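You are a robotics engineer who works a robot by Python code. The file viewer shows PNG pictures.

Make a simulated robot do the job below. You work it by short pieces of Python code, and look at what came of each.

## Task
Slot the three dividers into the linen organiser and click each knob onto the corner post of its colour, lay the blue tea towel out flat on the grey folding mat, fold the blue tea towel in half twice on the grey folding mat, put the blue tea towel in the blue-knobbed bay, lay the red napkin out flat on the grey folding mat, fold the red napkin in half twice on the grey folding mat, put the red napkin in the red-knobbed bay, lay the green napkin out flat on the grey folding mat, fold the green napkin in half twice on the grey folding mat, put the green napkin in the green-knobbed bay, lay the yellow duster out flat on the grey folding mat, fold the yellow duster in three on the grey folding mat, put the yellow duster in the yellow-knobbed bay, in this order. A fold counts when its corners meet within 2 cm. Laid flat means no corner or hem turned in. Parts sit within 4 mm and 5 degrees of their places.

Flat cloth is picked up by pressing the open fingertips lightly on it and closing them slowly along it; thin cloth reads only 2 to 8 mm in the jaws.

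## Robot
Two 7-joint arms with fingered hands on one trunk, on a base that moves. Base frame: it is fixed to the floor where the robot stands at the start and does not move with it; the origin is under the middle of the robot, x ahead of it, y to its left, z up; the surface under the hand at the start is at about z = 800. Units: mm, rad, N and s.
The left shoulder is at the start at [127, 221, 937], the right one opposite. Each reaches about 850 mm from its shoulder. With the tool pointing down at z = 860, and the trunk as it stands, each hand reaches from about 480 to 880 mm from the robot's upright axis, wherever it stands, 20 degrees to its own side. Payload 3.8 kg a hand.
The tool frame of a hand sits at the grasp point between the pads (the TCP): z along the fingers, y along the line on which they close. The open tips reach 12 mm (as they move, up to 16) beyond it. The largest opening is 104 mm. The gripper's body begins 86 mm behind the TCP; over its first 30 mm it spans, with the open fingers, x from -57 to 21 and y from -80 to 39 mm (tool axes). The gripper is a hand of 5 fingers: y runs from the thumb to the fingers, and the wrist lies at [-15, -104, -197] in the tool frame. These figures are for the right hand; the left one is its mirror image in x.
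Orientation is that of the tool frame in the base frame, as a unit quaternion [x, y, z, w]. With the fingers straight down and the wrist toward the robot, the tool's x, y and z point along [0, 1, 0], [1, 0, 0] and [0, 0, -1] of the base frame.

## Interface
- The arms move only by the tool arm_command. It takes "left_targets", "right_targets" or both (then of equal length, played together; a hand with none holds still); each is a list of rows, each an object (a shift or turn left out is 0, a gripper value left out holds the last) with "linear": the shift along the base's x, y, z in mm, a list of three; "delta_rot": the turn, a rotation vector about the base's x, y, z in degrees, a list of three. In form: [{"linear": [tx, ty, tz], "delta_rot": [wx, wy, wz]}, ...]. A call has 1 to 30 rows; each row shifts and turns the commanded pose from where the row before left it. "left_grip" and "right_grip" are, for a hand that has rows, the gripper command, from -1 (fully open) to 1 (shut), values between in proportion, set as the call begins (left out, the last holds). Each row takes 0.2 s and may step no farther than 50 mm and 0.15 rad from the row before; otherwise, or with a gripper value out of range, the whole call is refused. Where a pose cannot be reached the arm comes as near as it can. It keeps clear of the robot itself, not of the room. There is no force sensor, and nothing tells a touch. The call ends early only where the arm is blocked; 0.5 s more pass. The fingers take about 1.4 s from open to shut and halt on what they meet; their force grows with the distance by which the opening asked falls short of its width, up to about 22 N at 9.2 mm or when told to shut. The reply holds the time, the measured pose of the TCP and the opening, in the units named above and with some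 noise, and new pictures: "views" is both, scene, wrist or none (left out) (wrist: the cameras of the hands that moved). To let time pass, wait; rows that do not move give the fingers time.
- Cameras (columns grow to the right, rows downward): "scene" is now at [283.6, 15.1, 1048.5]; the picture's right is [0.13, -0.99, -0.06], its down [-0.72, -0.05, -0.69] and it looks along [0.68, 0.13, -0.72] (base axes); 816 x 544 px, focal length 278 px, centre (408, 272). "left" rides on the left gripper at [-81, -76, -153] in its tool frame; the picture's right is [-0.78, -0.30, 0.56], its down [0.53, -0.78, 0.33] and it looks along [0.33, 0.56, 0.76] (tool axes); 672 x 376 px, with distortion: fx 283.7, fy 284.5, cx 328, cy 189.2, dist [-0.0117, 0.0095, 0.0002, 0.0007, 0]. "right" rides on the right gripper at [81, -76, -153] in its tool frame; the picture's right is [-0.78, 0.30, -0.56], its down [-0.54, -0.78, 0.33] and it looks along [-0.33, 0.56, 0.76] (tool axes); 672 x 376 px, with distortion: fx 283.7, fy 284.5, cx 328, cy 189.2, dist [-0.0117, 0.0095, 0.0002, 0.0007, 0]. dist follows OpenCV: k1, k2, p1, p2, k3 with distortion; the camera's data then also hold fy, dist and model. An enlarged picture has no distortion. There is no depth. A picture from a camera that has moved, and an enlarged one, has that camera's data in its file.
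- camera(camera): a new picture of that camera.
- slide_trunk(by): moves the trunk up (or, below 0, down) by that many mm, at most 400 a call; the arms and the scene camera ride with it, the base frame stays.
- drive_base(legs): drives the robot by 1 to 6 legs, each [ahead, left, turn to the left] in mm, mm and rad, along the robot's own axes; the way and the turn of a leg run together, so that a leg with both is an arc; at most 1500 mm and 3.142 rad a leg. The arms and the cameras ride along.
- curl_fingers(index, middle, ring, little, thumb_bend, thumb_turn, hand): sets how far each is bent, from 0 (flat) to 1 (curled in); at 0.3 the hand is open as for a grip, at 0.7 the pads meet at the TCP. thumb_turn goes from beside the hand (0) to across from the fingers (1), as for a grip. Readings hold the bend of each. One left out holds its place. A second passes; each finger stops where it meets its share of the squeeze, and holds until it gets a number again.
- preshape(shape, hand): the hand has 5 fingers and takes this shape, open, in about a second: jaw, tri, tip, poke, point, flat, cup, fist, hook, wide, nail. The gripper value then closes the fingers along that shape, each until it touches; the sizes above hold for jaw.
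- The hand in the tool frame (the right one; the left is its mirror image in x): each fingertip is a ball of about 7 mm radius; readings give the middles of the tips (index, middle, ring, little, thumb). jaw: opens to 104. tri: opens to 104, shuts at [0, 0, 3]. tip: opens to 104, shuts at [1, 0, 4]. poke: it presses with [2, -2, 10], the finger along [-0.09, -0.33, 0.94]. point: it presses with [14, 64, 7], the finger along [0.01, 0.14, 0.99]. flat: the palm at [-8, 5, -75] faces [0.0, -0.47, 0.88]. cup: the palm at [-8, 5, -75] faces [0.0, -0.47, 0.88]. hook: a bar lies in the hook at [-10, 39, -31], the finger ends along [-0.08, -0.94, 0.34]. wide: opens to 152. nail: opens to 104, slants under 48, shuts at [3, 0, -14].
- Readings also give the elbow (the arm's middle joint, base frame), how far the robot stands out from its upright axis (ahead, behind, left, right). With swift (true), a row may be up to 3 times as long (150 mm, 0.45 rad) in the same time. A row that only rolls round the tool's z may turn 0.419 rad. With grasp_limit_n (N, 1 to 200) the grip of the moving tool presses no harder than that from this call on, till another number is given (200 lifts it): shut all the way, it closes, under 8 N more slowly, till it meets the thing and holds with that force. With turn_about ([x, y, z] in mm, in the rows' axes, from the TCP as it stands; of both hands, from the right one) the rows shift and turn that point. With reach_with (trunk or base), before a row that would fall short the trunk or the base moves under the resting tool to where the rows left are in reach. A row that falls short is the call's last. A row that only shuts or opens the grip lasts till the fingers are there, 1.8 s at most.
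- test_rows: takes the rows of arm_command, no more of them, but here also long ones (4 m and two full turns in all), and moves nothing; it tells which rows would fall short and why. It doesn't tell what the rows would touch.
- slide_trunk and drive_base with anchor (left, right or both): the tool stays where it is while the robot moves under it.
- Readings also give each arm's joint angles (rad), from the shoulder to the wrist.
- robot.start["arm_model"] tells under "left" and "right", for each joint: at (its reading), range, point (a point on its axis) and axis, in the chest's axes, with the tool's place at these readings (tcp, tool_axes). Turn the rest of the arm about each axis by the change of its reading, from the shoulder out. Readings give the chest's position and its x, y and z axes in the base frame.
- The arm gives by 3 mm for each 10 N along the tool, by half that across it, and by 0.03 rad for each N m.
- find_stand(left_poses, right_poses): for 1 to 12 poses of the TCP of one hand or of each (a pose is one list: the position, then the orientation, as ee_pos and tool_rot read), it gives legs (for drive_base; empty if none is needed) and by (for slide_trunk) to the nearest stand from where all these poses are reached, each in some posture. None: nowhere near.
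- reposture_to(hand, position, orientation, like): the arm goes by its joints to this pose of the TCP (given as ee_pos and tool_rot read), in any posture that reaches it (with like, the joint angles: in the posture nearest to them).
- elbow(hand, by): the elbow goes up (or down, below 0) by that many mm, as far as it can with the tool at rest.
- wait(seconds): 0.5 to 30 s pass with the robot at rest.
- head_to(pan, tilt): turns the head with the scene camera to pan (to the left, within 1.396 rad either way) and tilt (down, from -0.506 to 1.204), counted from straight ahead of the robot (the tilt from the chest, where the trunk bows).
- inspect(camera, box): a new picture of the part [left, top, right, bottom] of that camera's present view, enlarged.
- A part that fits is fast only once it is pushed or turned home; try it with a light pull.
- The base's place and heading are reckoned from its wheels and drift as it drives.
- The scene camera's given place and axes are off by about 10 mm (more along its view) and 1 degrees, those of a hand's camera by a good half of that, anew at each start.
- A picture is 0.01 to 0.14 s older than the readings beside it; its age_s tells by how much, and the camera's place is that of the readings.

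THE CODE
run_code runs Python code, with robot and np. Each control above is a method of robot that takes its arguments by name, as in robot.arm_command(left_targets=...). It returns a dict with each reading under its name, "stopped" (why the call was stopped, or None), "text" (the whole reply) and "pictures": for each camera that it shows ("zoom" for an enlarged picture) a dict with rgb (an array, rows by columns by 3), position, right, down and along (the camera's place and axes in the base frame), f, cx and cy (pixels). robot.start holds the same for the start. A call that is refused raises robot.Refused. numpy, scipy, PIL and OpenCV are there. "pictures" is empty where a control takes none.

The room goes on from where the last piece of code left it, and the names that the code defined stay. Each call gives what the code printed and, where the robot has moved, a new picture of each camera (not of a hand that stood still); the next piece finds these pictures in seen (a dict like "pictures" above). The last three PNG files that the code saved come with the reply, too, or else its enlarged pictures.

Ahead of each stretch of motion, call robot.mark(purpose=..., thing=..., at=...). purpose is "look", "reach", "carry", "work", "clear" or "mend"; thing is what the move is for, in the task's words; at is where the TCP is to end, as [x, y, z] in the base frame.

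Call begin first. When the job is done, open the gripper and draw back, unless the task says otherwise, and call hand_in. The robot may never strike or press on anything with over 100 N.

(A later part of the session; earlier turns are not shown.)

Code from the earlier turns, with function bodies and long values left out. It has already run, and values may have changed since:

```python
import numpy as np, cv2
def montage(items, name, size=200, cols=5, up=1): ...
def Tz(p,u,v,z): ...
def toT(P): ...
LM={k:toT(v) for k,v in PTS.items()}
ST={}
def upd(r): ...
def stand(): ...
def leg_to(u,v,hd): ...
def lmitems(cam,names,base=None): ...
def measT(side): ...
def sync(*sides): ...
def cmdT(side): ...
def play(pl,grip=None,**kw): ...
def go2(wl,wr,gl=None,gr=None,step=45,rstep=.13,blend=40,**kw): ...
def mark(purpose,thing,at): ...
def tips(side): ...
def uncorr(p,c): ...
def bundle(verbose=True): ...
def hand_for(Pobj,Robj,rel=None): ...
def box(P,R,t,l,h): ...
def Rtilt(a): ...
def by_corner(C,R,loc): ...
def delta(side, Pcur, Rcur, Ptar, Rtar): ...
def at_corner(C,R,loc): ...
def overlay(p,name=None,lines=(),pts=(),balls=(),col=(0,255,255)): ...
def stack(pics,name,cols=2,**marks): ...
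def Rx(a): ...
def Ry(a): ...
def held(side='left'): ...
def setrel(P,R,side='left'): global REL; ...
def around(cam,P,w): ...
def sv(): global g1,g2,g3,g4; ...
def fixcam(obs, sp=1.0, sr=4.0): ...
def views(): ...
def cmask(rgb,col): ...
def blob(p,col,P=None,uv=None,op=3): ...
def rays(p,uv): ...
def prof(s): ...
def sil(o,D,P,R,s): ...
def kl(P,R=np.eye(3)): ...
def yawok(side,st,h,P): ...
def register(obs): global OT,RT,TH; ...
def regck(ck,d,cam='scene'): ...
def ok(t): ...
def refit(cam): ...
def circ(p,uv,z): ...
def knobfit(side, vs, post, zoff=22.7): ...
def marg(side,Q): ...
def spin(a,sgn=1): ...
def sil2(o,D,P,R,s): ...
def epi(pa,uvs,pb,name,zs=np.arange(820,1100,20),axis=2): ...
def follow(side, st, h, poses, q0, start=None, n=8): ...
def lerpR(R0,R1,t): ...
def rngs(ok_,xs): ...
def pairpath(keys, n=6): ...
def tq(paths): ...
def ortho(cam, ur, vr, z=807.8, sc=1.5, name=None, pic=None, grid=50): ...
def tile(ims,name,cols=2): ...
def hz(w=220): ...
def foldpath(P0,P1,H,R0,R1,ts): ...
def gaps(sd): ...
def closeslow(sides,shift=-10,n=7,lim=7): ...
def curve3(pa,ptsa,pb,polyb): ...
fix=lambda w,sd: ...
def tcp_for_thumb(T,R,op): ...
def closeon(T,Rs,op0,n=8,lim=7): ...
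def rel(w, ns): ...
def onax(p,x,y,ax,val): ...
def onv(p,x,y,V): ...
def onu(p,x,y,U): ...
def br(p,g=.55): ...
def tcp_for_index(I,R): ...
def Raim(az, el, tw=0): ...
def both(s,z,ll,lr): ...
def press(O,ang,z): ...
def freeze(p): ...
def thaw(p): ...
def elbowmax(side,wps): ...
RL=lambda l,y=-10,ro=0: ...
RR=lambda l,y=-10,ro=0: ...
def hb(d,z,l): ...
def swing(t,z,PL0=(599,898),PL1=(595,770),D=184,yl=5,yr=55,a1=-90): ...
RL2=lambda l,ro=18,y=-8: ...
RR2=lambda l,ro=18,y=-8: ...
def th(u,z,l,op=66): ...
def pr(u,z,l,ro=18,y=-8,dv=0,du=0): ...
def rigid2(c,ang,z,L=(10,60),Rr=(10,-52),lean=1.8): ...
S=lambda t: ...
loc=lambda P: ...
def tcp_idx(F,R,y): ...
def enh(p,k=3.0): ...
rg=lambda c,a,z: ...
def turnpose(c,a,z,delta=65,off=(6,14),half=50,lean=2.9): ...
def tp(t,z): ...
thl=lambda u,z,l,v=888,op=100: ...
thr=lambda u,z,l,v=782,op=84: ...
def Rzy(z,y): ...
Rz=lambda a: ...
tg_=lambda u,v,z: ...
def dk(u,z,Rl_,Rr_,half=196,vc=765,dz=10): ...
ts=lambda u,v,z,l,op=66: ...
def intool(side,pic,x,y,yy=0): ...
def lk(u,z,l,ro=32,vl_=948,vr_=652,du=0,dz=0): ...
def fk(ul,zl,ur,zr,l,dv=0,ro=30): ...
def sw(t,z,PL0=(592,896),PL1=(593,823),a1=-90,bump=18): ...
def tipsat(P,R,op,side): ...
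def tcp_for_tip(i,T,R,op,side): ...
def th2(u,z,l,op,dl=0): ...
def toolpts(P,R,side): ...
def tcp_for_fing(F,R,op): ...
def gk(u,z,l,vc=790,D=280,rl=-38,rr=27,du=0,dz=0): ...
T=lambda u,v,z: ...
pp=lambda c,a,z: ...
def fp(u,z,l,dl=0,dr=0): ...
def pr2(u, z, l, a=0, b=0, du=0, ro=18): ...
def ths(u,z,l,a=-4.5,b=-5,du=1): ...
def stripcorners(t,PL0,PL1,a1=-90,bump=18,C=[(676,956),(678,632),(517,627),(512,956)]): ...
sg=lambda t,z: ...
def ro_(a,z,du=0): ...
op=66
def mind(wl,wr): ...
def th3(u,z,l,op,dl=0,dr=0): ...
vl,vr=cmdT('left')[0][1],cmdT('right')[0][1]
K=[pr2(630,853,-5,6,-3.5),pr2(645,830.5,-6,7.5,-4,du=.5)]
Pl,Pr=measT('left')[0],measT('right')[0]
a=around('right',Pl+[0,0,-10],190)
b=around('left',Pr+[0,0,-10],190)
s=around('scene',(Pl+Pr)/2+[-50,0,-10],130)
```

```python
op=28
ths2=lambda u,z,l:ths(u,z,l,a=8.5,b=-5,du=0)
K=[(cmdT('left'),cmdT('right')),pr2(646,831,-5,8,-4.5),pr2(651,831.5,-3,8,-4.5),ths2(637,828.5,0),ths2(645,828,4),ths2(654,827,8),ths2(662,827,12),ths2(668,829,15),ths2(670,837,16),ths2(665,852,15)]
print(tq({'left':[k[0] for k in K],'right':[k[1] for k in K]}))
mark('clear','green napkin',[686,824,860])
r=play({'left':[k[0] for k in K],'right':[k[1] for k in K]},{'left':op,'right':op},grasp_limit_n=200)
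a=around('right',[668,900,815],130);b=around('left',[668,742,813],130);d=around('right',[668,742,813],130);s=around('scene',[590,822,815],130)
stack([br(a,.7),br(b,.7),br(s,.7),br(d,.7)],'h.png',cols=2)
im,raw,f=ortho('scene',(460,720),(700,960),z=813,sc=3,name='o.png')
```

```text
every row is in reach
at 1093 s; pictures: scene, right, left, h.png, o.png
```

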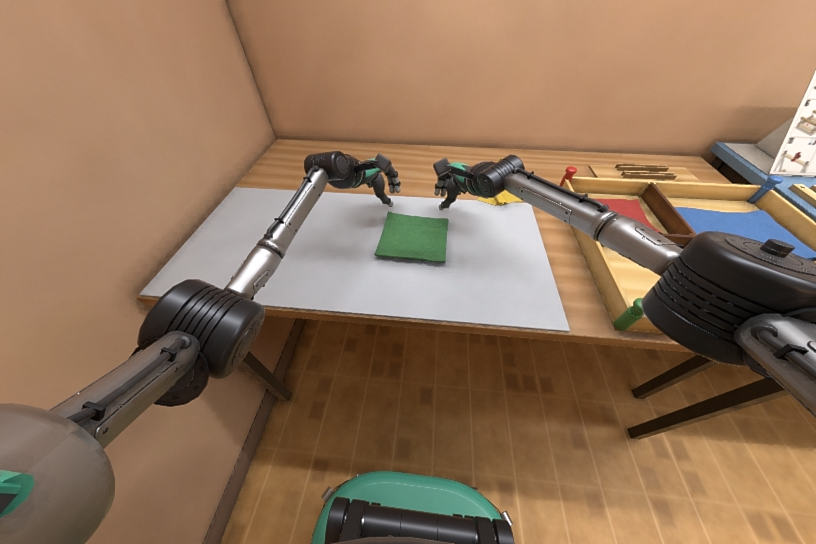

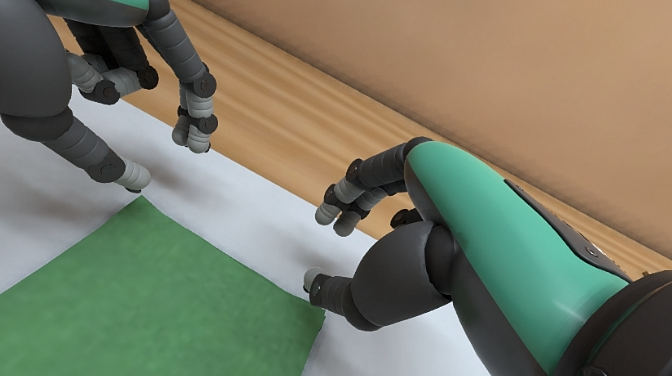

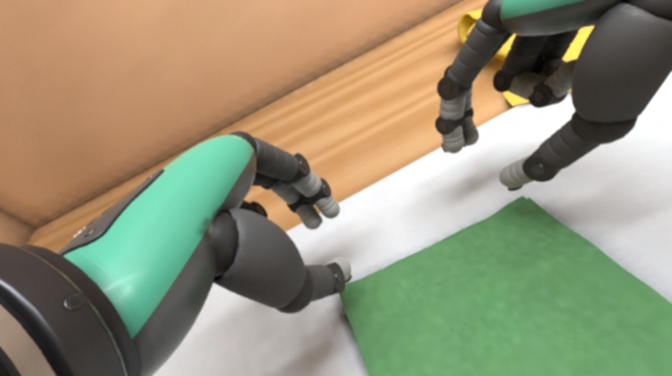

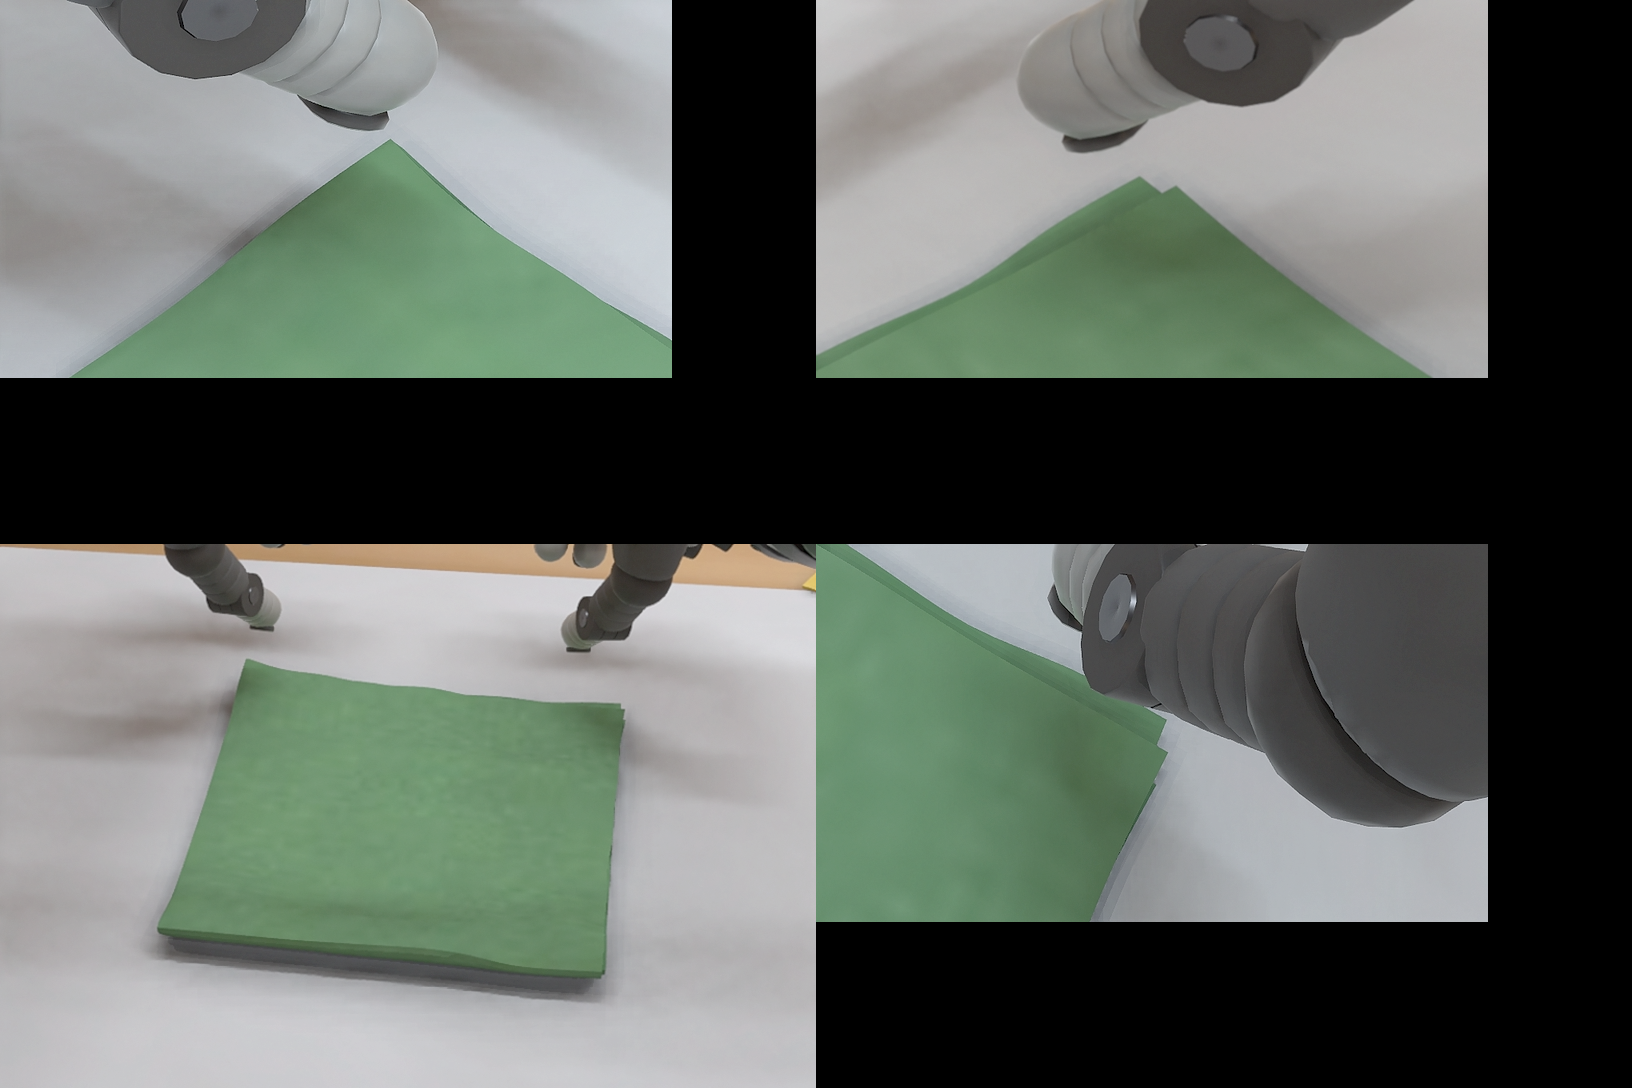

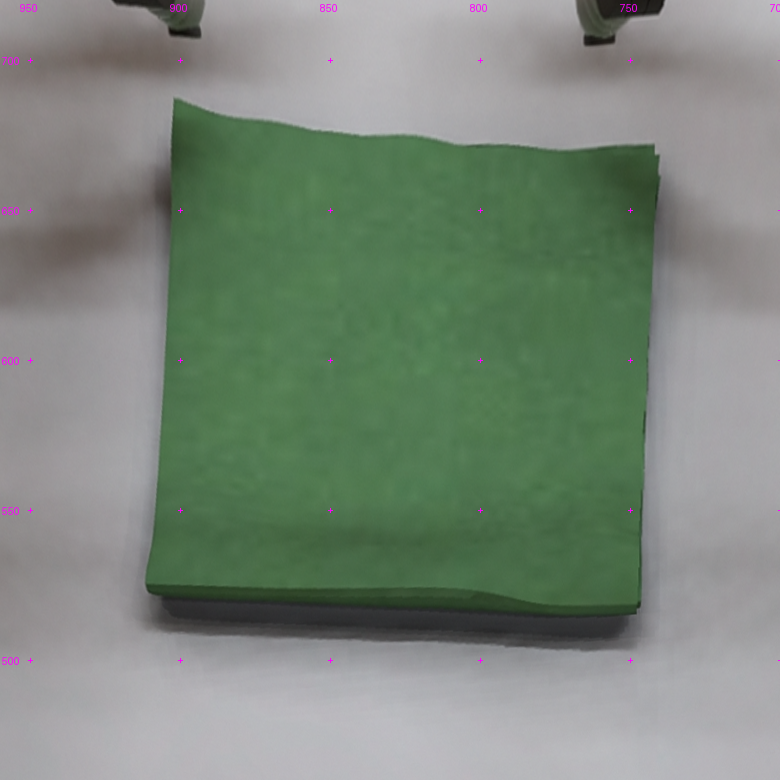

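```python
upd(robot.wait(seconds=1.0))
c0=np.array([592,827.]);c1=np.array([418.5,822.]);zz=818.2
mark('reach','green napkin',[600,826,818])
p=rg(c0,-2,852)
r=go2([p[0]],[p[1]],gl=90,gr=90,step=16)
mark('work','green napkin',[426,821,818])
K=[rg(c0,-2,z) for z in (842,832,825,820.5,zz,zz)]
n=13
K+=[rg(c0+(c1-c0)*S((i+1)/n),-2+2*S((i+1)/n),zz) for i in range(n)]+[rg(c1,0,zz)]
print(tq({'left':[k[0] for k in K],'right':[k[1] for k in K]}))
r=play({'left':[k[0] for k in K],'right':[k[1] for k in K]})
print(np.round(toT(tips('left')),1)[[0,1,4]],np.round(toT(tips('right')),1)[[0,1,4]])
s=around('scene',[410,822,815],190);bL=around('left',[345,750,815],250);aR=around('right',[345,900,815],250)
stack([br(s,.7),br(bL,.7),br(aR,.7)],'h.png',cols=2)
im,raw,f=ortho('scene',(300,540),(700,960),z=814,sc=3,name='o.png')
```

```text
every row is in reach
[[475.3 854.6 820.8]
 [479.  871.  815.1]
 [372.9 877.8 816.8]] [[471.4 789.1 822.2]
 [474.6 772.8 817.6]
 [375.6 766.8 816.2]]
at 1101 s; pictures: scene, right, left, h.png, o.png
```

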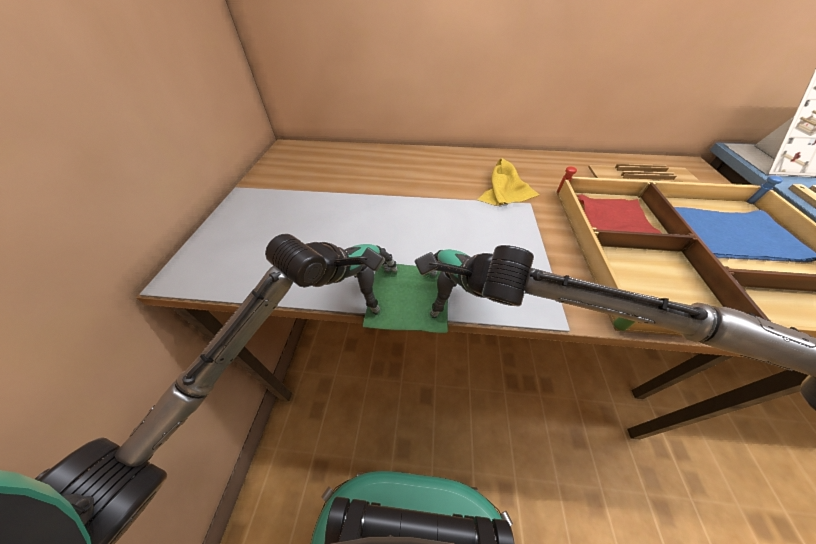

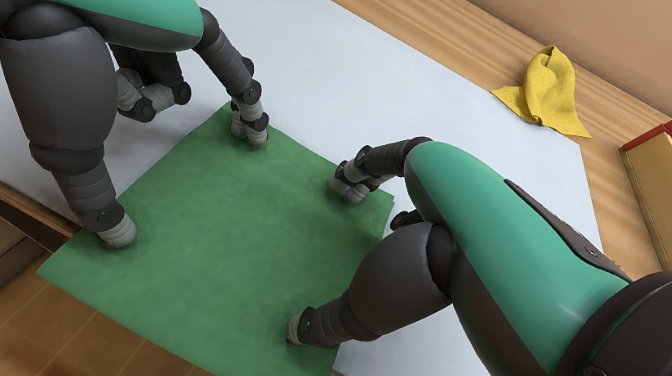

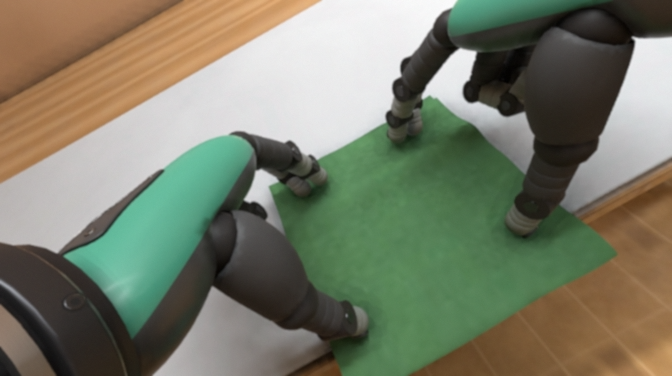

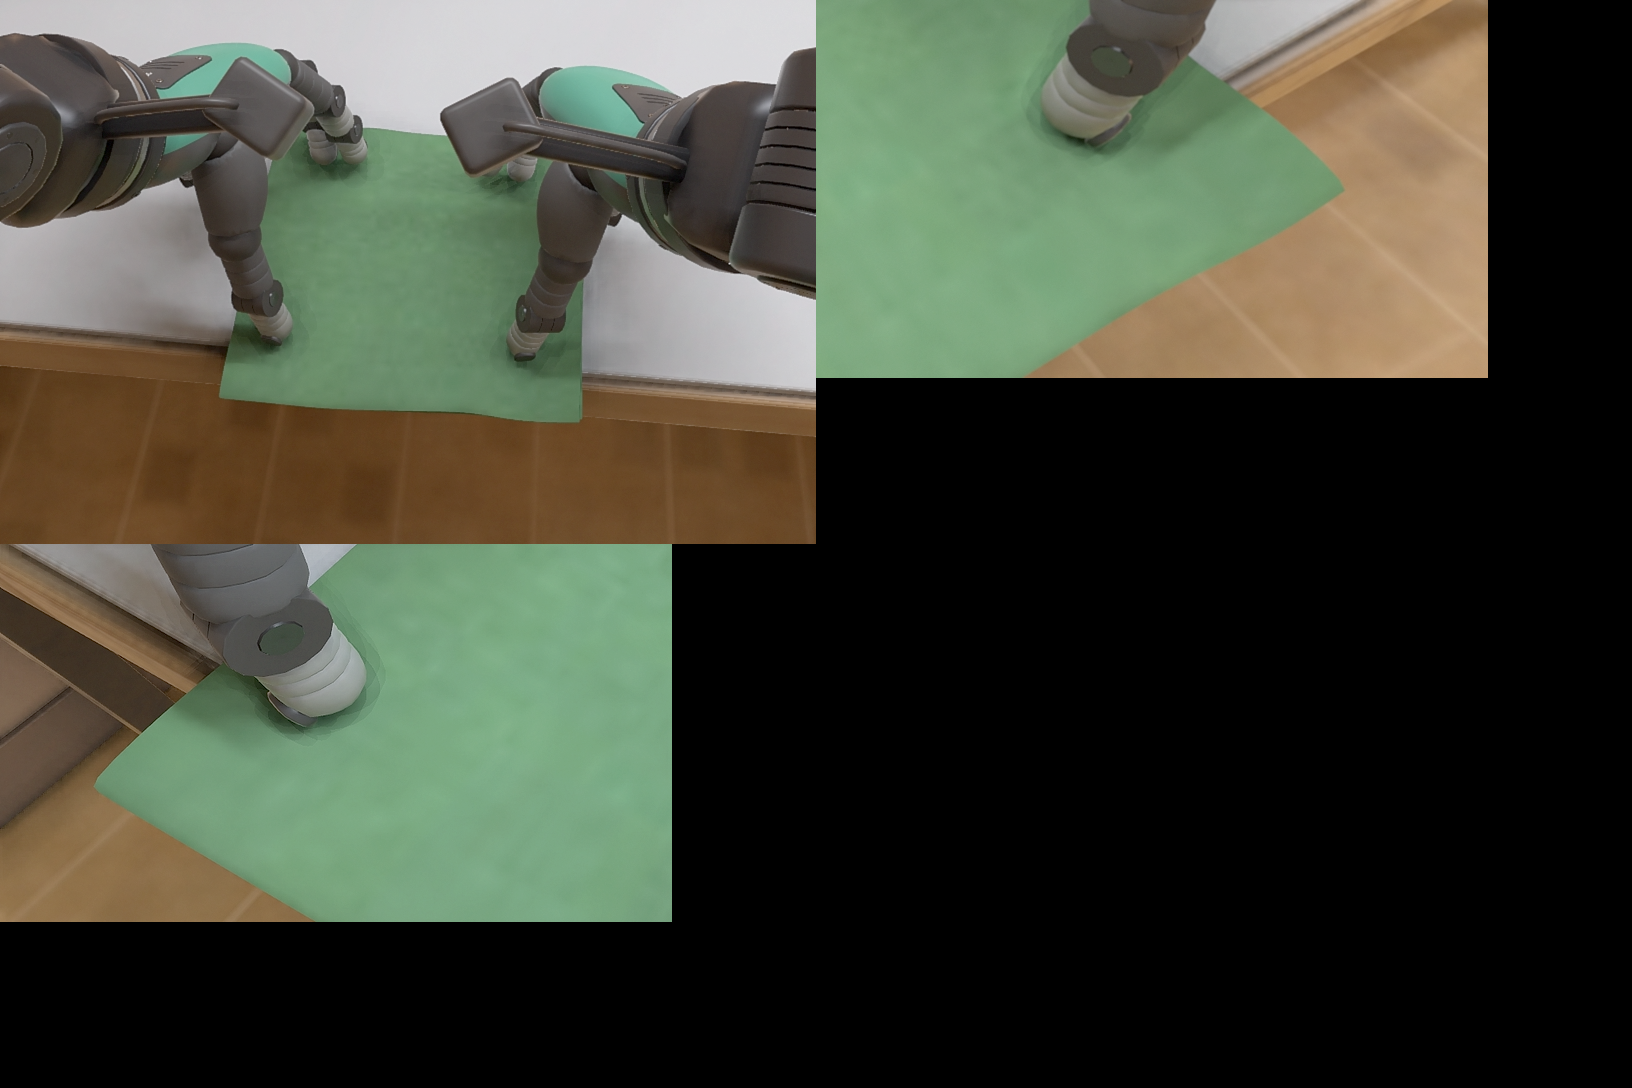

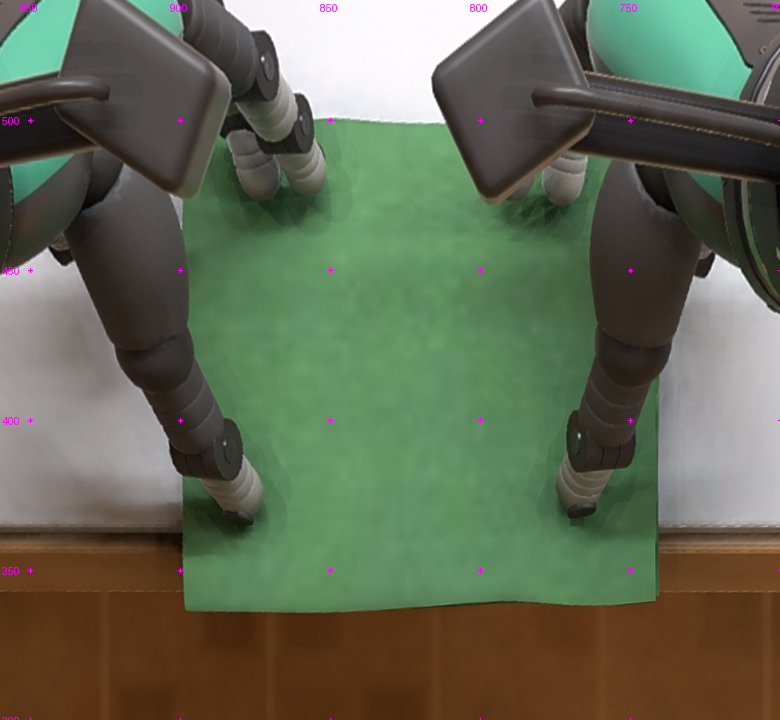

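```python
c2=c1+[3.5,0]
K=[rg(c2,0,zz),rg(c2,0,zz)]+[rg(c2,0,z) for z in (821,826,834)]
r=play({'left':[k[0] for k in K],'right':[k[1] for k in K]})
vl,vr=873,766
mark('reach','green napkin',[343,820,808])
K=[th(362,842,5,84),th(332,838,16,80),th(312,810,32,76),th(314,774,43,76)]
print(tq({'left':[k[0] for k in K],'right':[k[1] for k in K]}))
r=go2([k[0] for k in K],[k[1] for k in K],gl=76,gr=76,step=22,blend=15)
hl,hr=hz(260);s=around('scene',[350,820,800],130)
stack([br(hl,.7),br(hr,.7),br(s,.7)],'h.png',cols=2)
im,raw,f=ortho('scene',(300,540),(700,960),z=814,sc=3,name='o.png')
```

```text
every row is in reach
at 1104 s; pictures: scene, right, left, h.png, o.png
```

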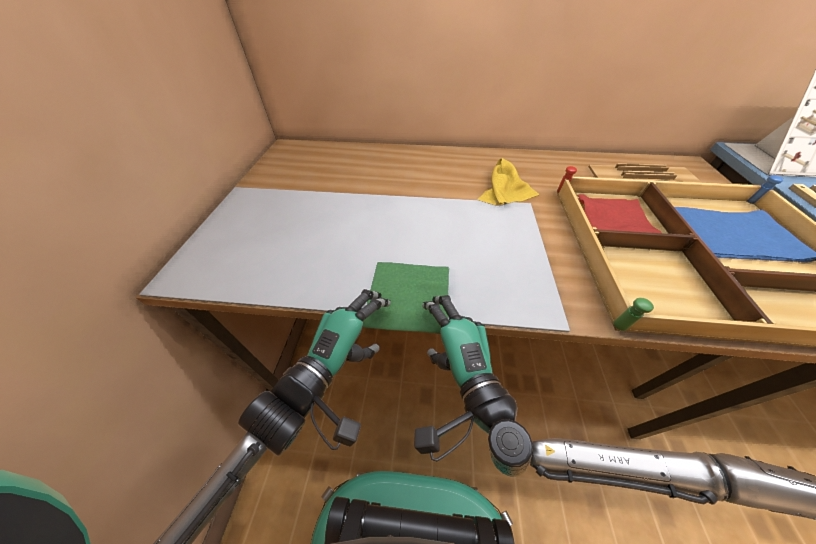

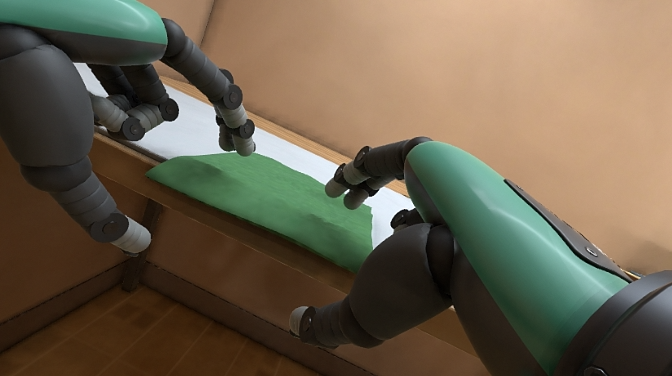

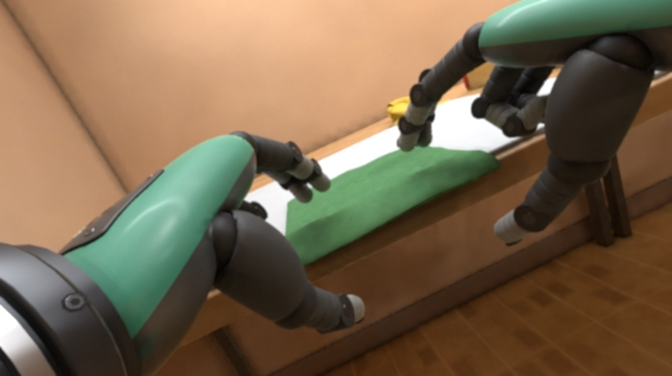

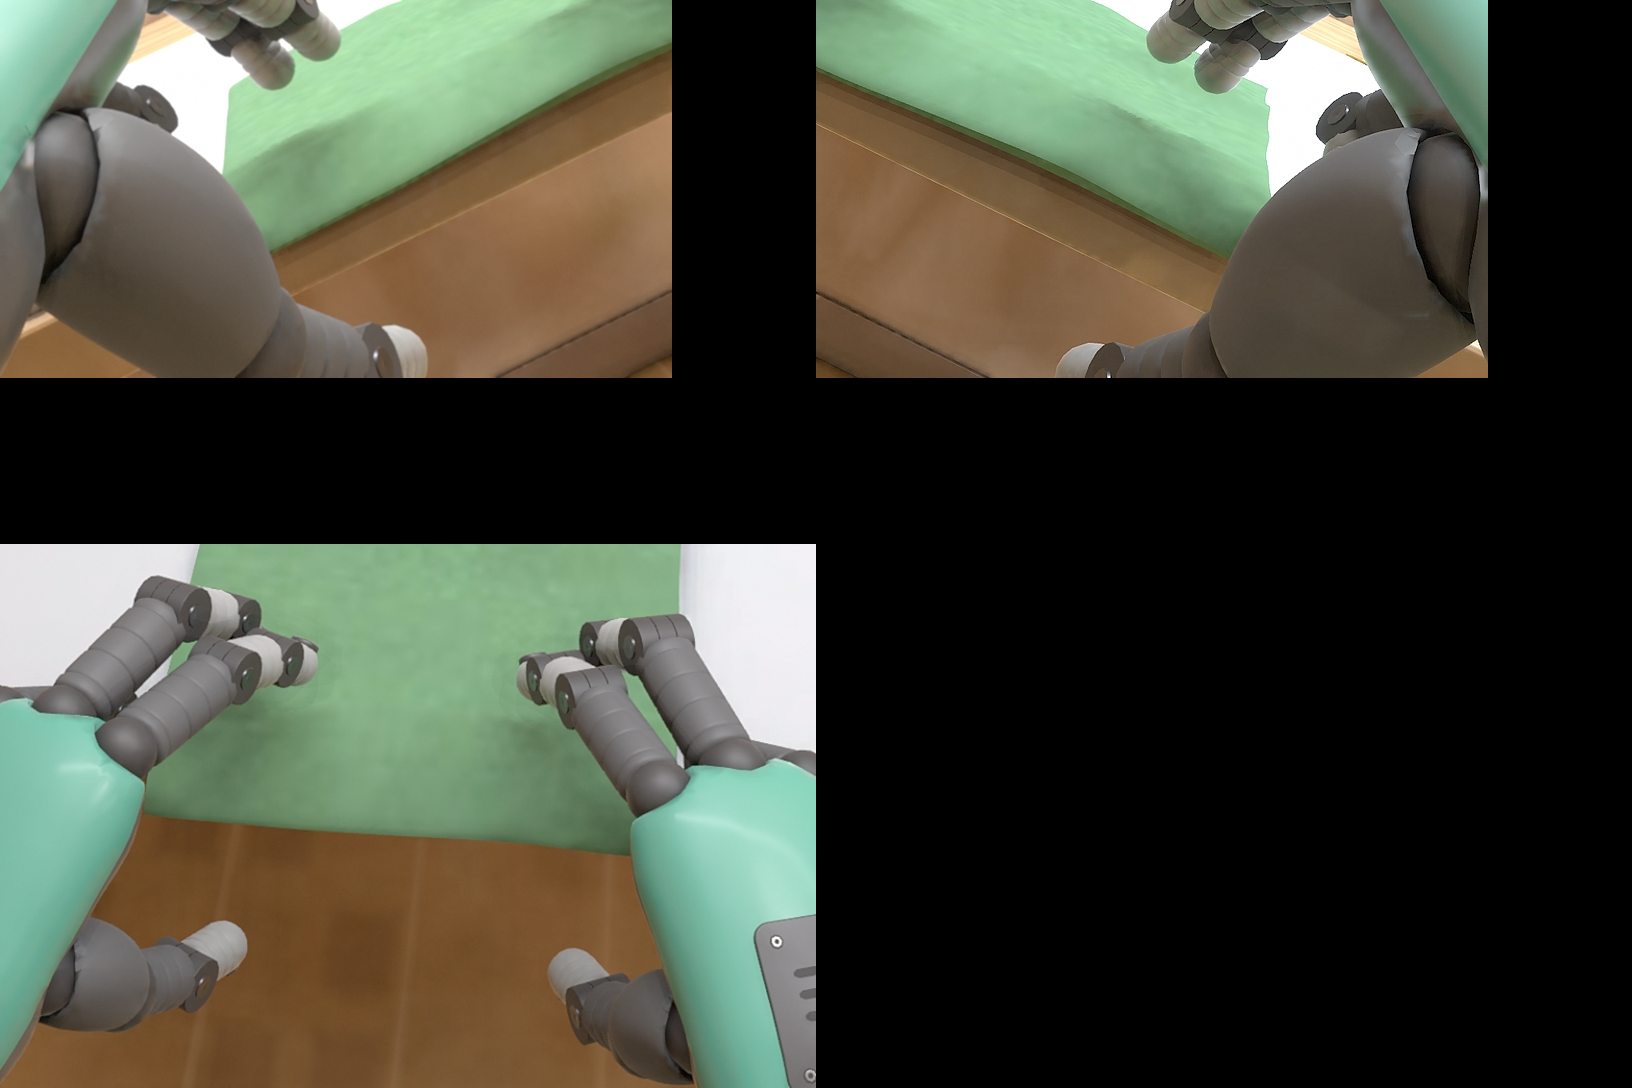

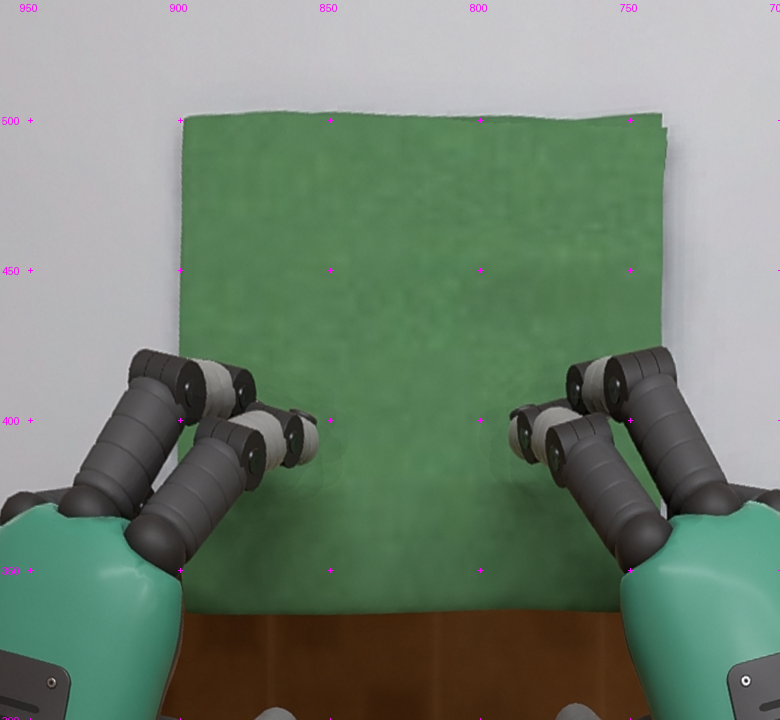

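```python
op=76
eL=toT(tips('left'))[4]-[314,vl,774];eR=toT(tips('right'))[4]-[314,vr,774];print(eL,eR)
dl,dr=float(np.clip(-eL[0],0,2.5)),float(np.clip(-eR[0],-1,2))
K=[th3(336,773,44,op,dl,dr),th3(351.5,775,43,op,dl,dr),th3(352,797,39,op,dl,dr),th3(353,811,33,op,dl,dr),th3(360,819.5,28,op,dl,dr)]
print(tq({'left':[k[0] for k in K],'right':[k[1] for k in K]}))
r=go2([k[0] for k in K],[k[1] for k in K],step=12,blend=6)
print(np.round(toT(tips('left')),1)[[0,1,4]],np.round(toT(tips('right')),1)[[0,1,4]])
a=around('right',[358,vl,828],150);b=around('left',[360,vr,828],150)
stack([br(a,.7),br(b,.7)],'h.png',cols=2)
```

```text
[-2.04 -0.54  0.11] [-0.55 -0.35 -0.61]
every row is in reach
[[438.5 854.8 865.4]
 [443.2 870.8 860.6]
 [360.8 874.3 821.4]] [[436.1 785.4 864.4]
 [441.3 769.2 859.4]
 [358.4 766.4 818.9]]
at 1106 s; pictures: scene, right, left, h.png
```

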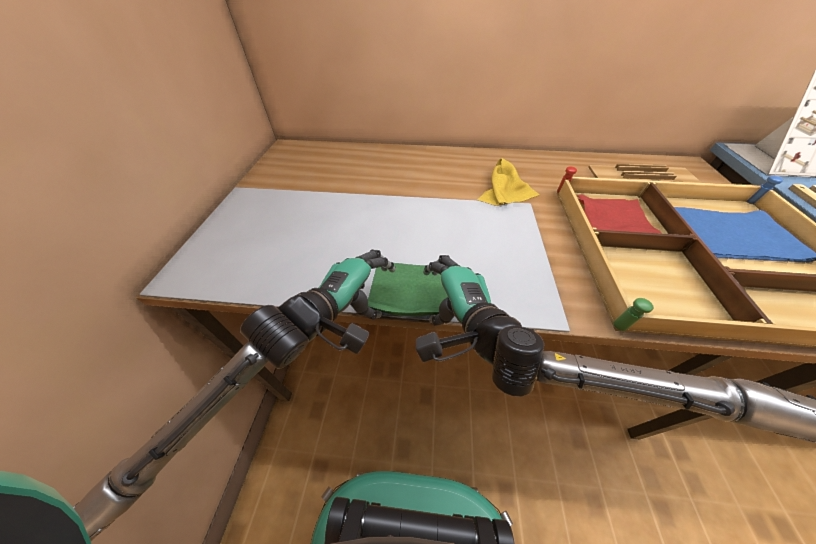

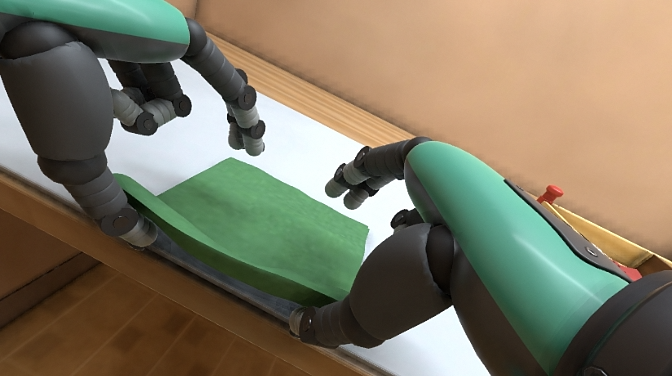

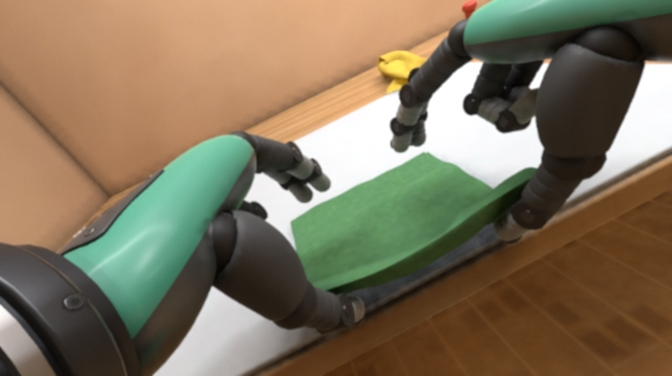

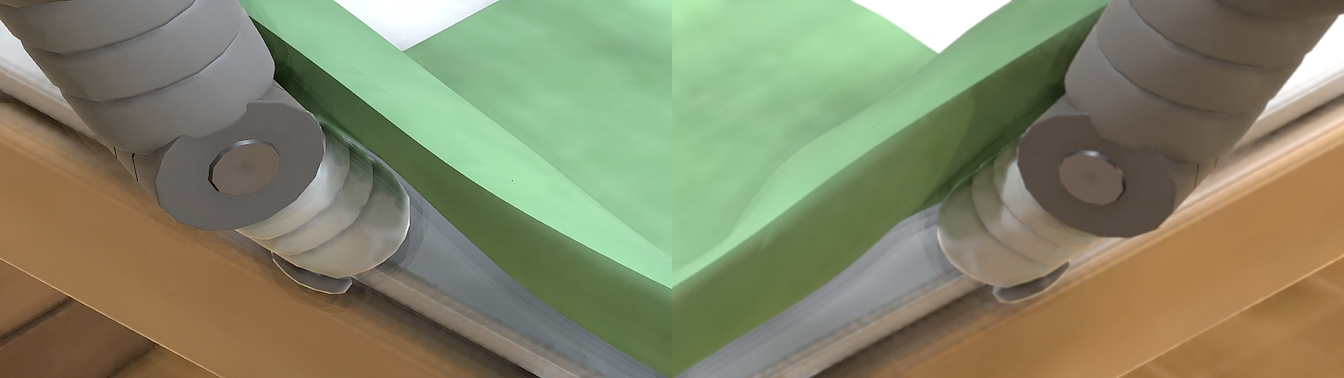

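```python
r=closeon({'left':[367.5,vl,821],'right':[367.5,vr,821]},{'left':RL2(27),'right':RR2(27)},76,n=8,lim=12)
r=play({sd:[cmdT(sd)]*3 for sd in ('left','right')},{'left':0,'right':0},grasp_limit_n=12)
print(gaps('left'),gaps('right'),measT('left')[0],measT('right')[0])
a=around('right',[370,vl,828],150);b=around('left',[368,vr,828],150)
stack([br(x,.7) for x in [a,b]],'h.png',cols=2)
im,raw,f=ortho('scene',(300,540),(700,960),z=814,sc=3,name='o.png')
```

```text
[17.7 17.3] [17.2 18.2] [372.15 873.28 828.4 ] [370.21 766.8  827.5 ]
at 1110 s; pictures: scene, right, left, h.png, o.png
```

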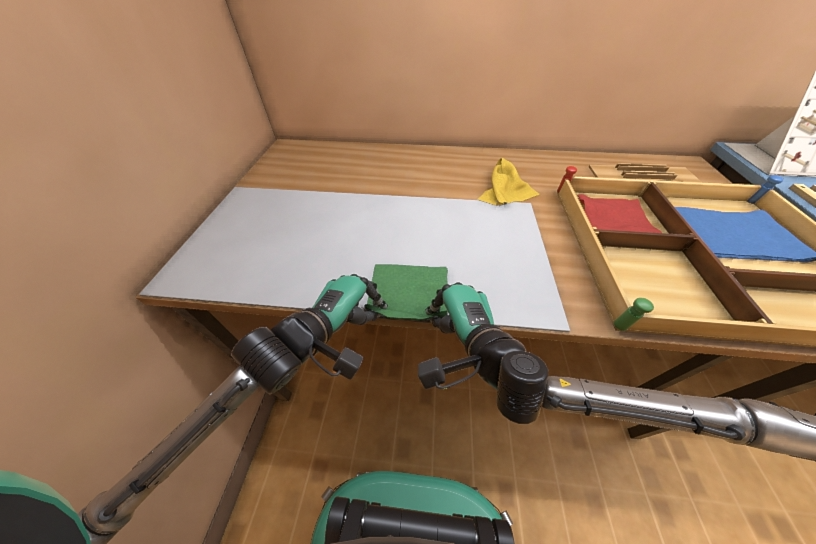

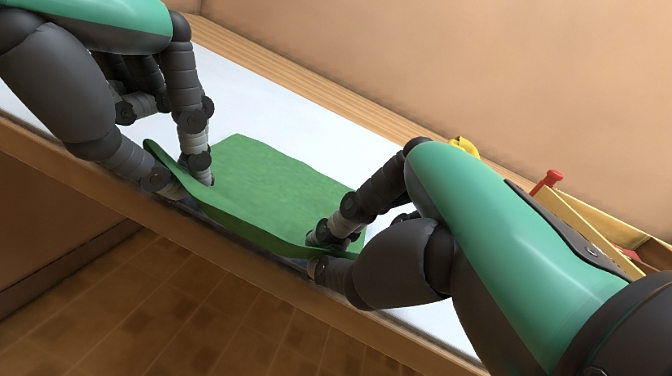

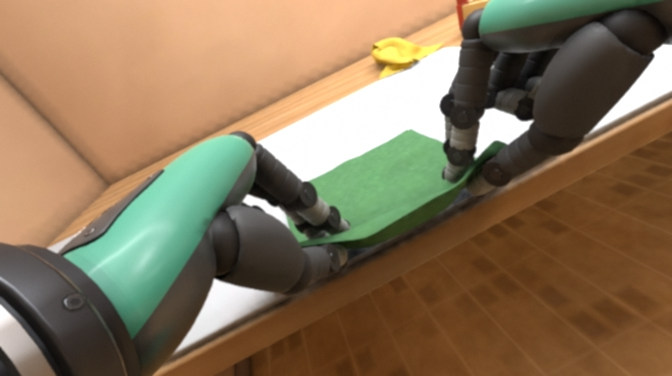

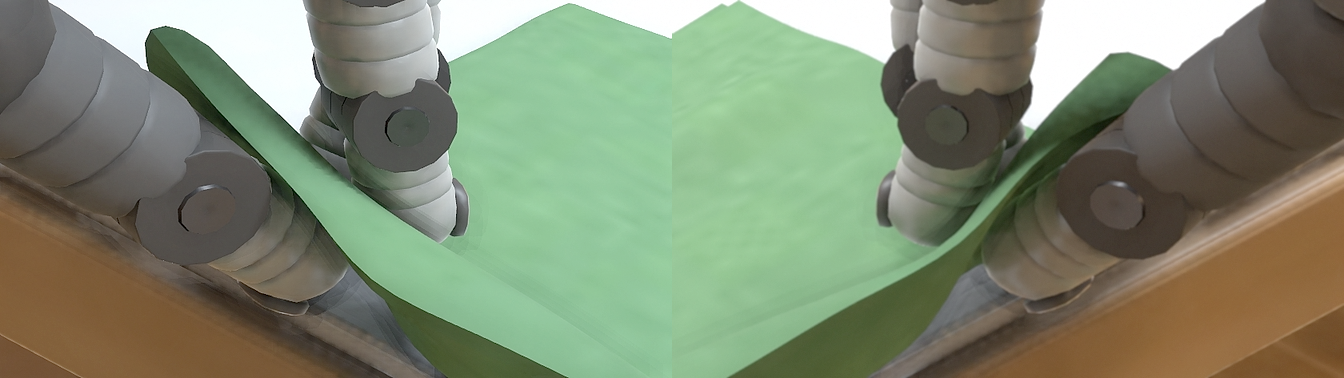

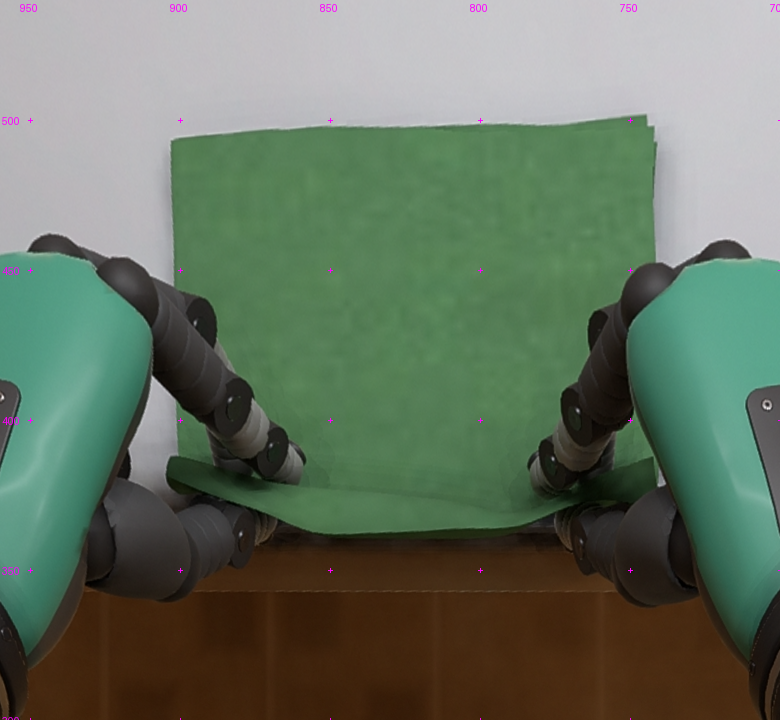

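```python
vl,vr=cmdT('left')[0][1],cmdT('right')[0][1];print(vl,vr)
mark('carry','green napkin',[464,298,846])
K=[pr(392,860,25),pr(435,915,18),pr(475,975,12,dv=-5),pr(520,1040,10,dv=-15)]
print(tq({'left':[k[0] for k in K],'right':[k[1] for k in K]}))
r=go2([k[0] for k in K],[k[1] for k in K],step=22,blend=25)
print(gaps('left'),gaps('right'),ST['stands out'])
r=upd(robot.drive_base(legs=[leg_to(-55,268,0)]));print(r['stopped']);sync();print(stand(),gaps('left'),gaps('right'))
ck=montage(lmitems('scene',['mnr','mfr']),'m_s.png',size=200,cols=4)
```

```text
873.0584403435238 765.9415596564771
every row is in reach
[16.6 16.9] [16.9 17.2] [626.0, 353.0, 405.0, 455.0]
None
[-50.55 259.61  -0.18] [16.6 16.9] [16.9 17.2]
at 1117 s; pictures: scene, right, left, m_s.png
```

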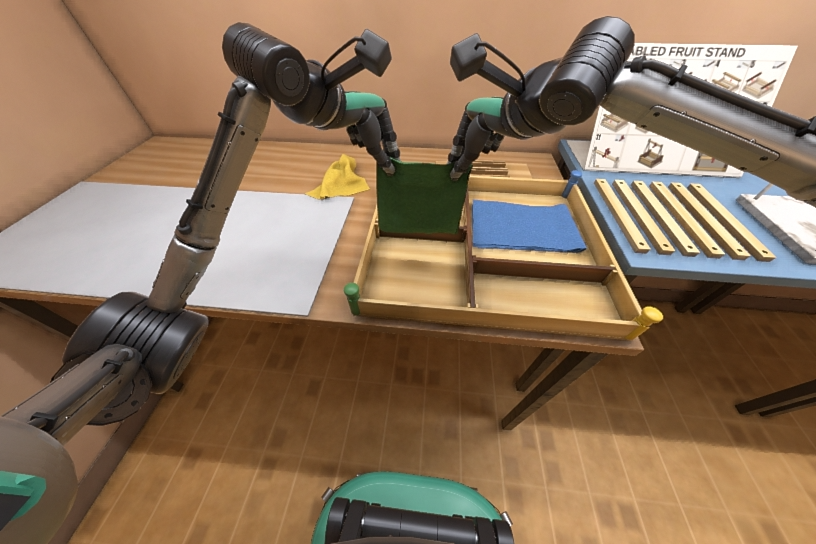

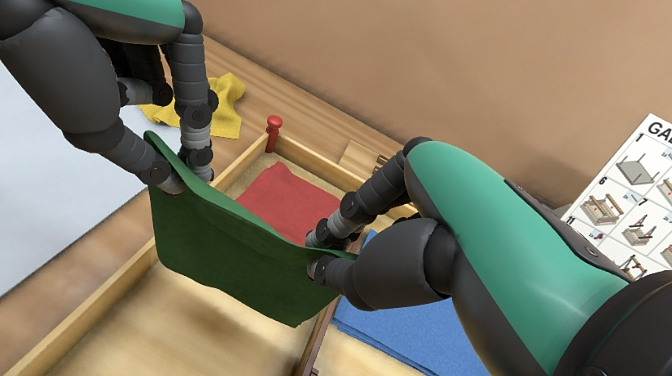

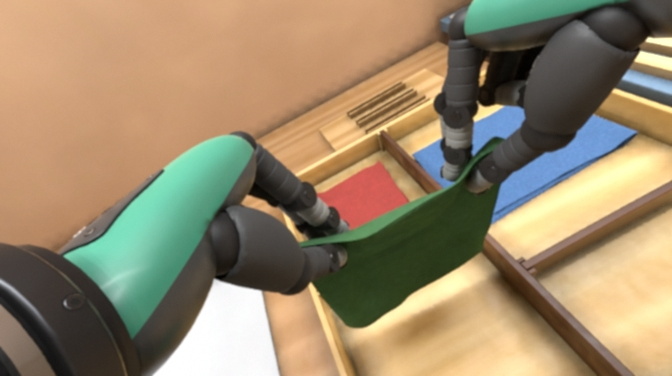

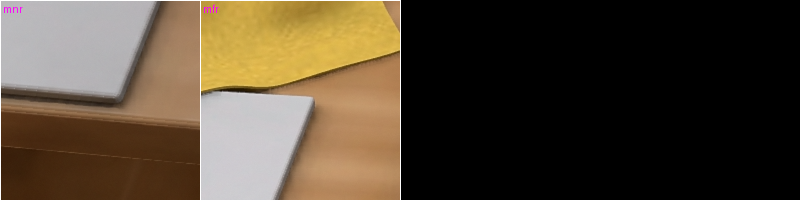

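```python
regck(ck,dict(mnr=(119,96),mfr=(313,97)));sync();print(stand(),cmdT('left')[0],cmdT('right')[0])
Pm=(cmdT('left')[0]+cmdT('right')[0])/2
s=around('scene',Pm+[5,0,-65],150);b=around('left',Pm+[5,-40,-80],280);d=around('right',Pm+[5,40,-80],280);k=around('scene',[390,416,870],60)
stack([br(s,.55),br(b,.6),br(d,.6),k],'h.png',cols=2)
print(LM['g'],LM['y'])
SPH=[((0,-45,-55),20),((0,-48,-80),22),((0,-38,-28),13),((20,-20,-100),36),((35,-10,-80),25),((45,5,-45),14),((45,30,-50),13),((15,-60,-150),42),((15,-104,-197),50)]
def clr(P,R,side,K=(390,416),top=886,r=15):
    sx=-1 if side=='right' else 1;m=1e9
    for c,rad in SPH:
        q=np.array(P)+R@(np.array(c,float)*[sx,1,1]);dh=max(0,np.hypot(q[0]-K[0],q[1]-K[1])-r);dz=max(0,q[2]-top)
        m=min(m,np.hypot(dh,dz)-rad)
    return round(m,1)
for v in (361,350,345):
    print(v,[clr([u,v,z],RL2(l),'left') for u,z,l in [(464,846,25),(468,846,18),(470,848,12),(448,860,15),(430,880,12),(410,917,8)]])
```

```text
shift [ 0.66 -6.18 -0.12] res [ 0.  -0.2 -0.   0.3] stand [-53.02 265.24  -0.18]
[-53.02 265.24  -0.18] [ 534.    356.51 1040.8 ] [ 534.27  249.34 1040.2 ]
[390.03 416.03 867.73] [390.22 -93.81 867.68]
361 [np.float64(-11.9), np.float64(-2.0), np.float64(6.7), np.float64(0.1), np.float64(15.2), np.float64(47.2)]
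350 [np.float64(-3.7), np.float64(4.2), np.float64(13.8), np.float64(9.4), np.float64(25.5), np.float64(48.3)]
345 [np.float64(-0.8), np.float64(7.8), np.float64(16.8), np.float64(13.9), np.float64(27.2), np.float64(48.8)]
at 1117 s; pictures: h.png
```

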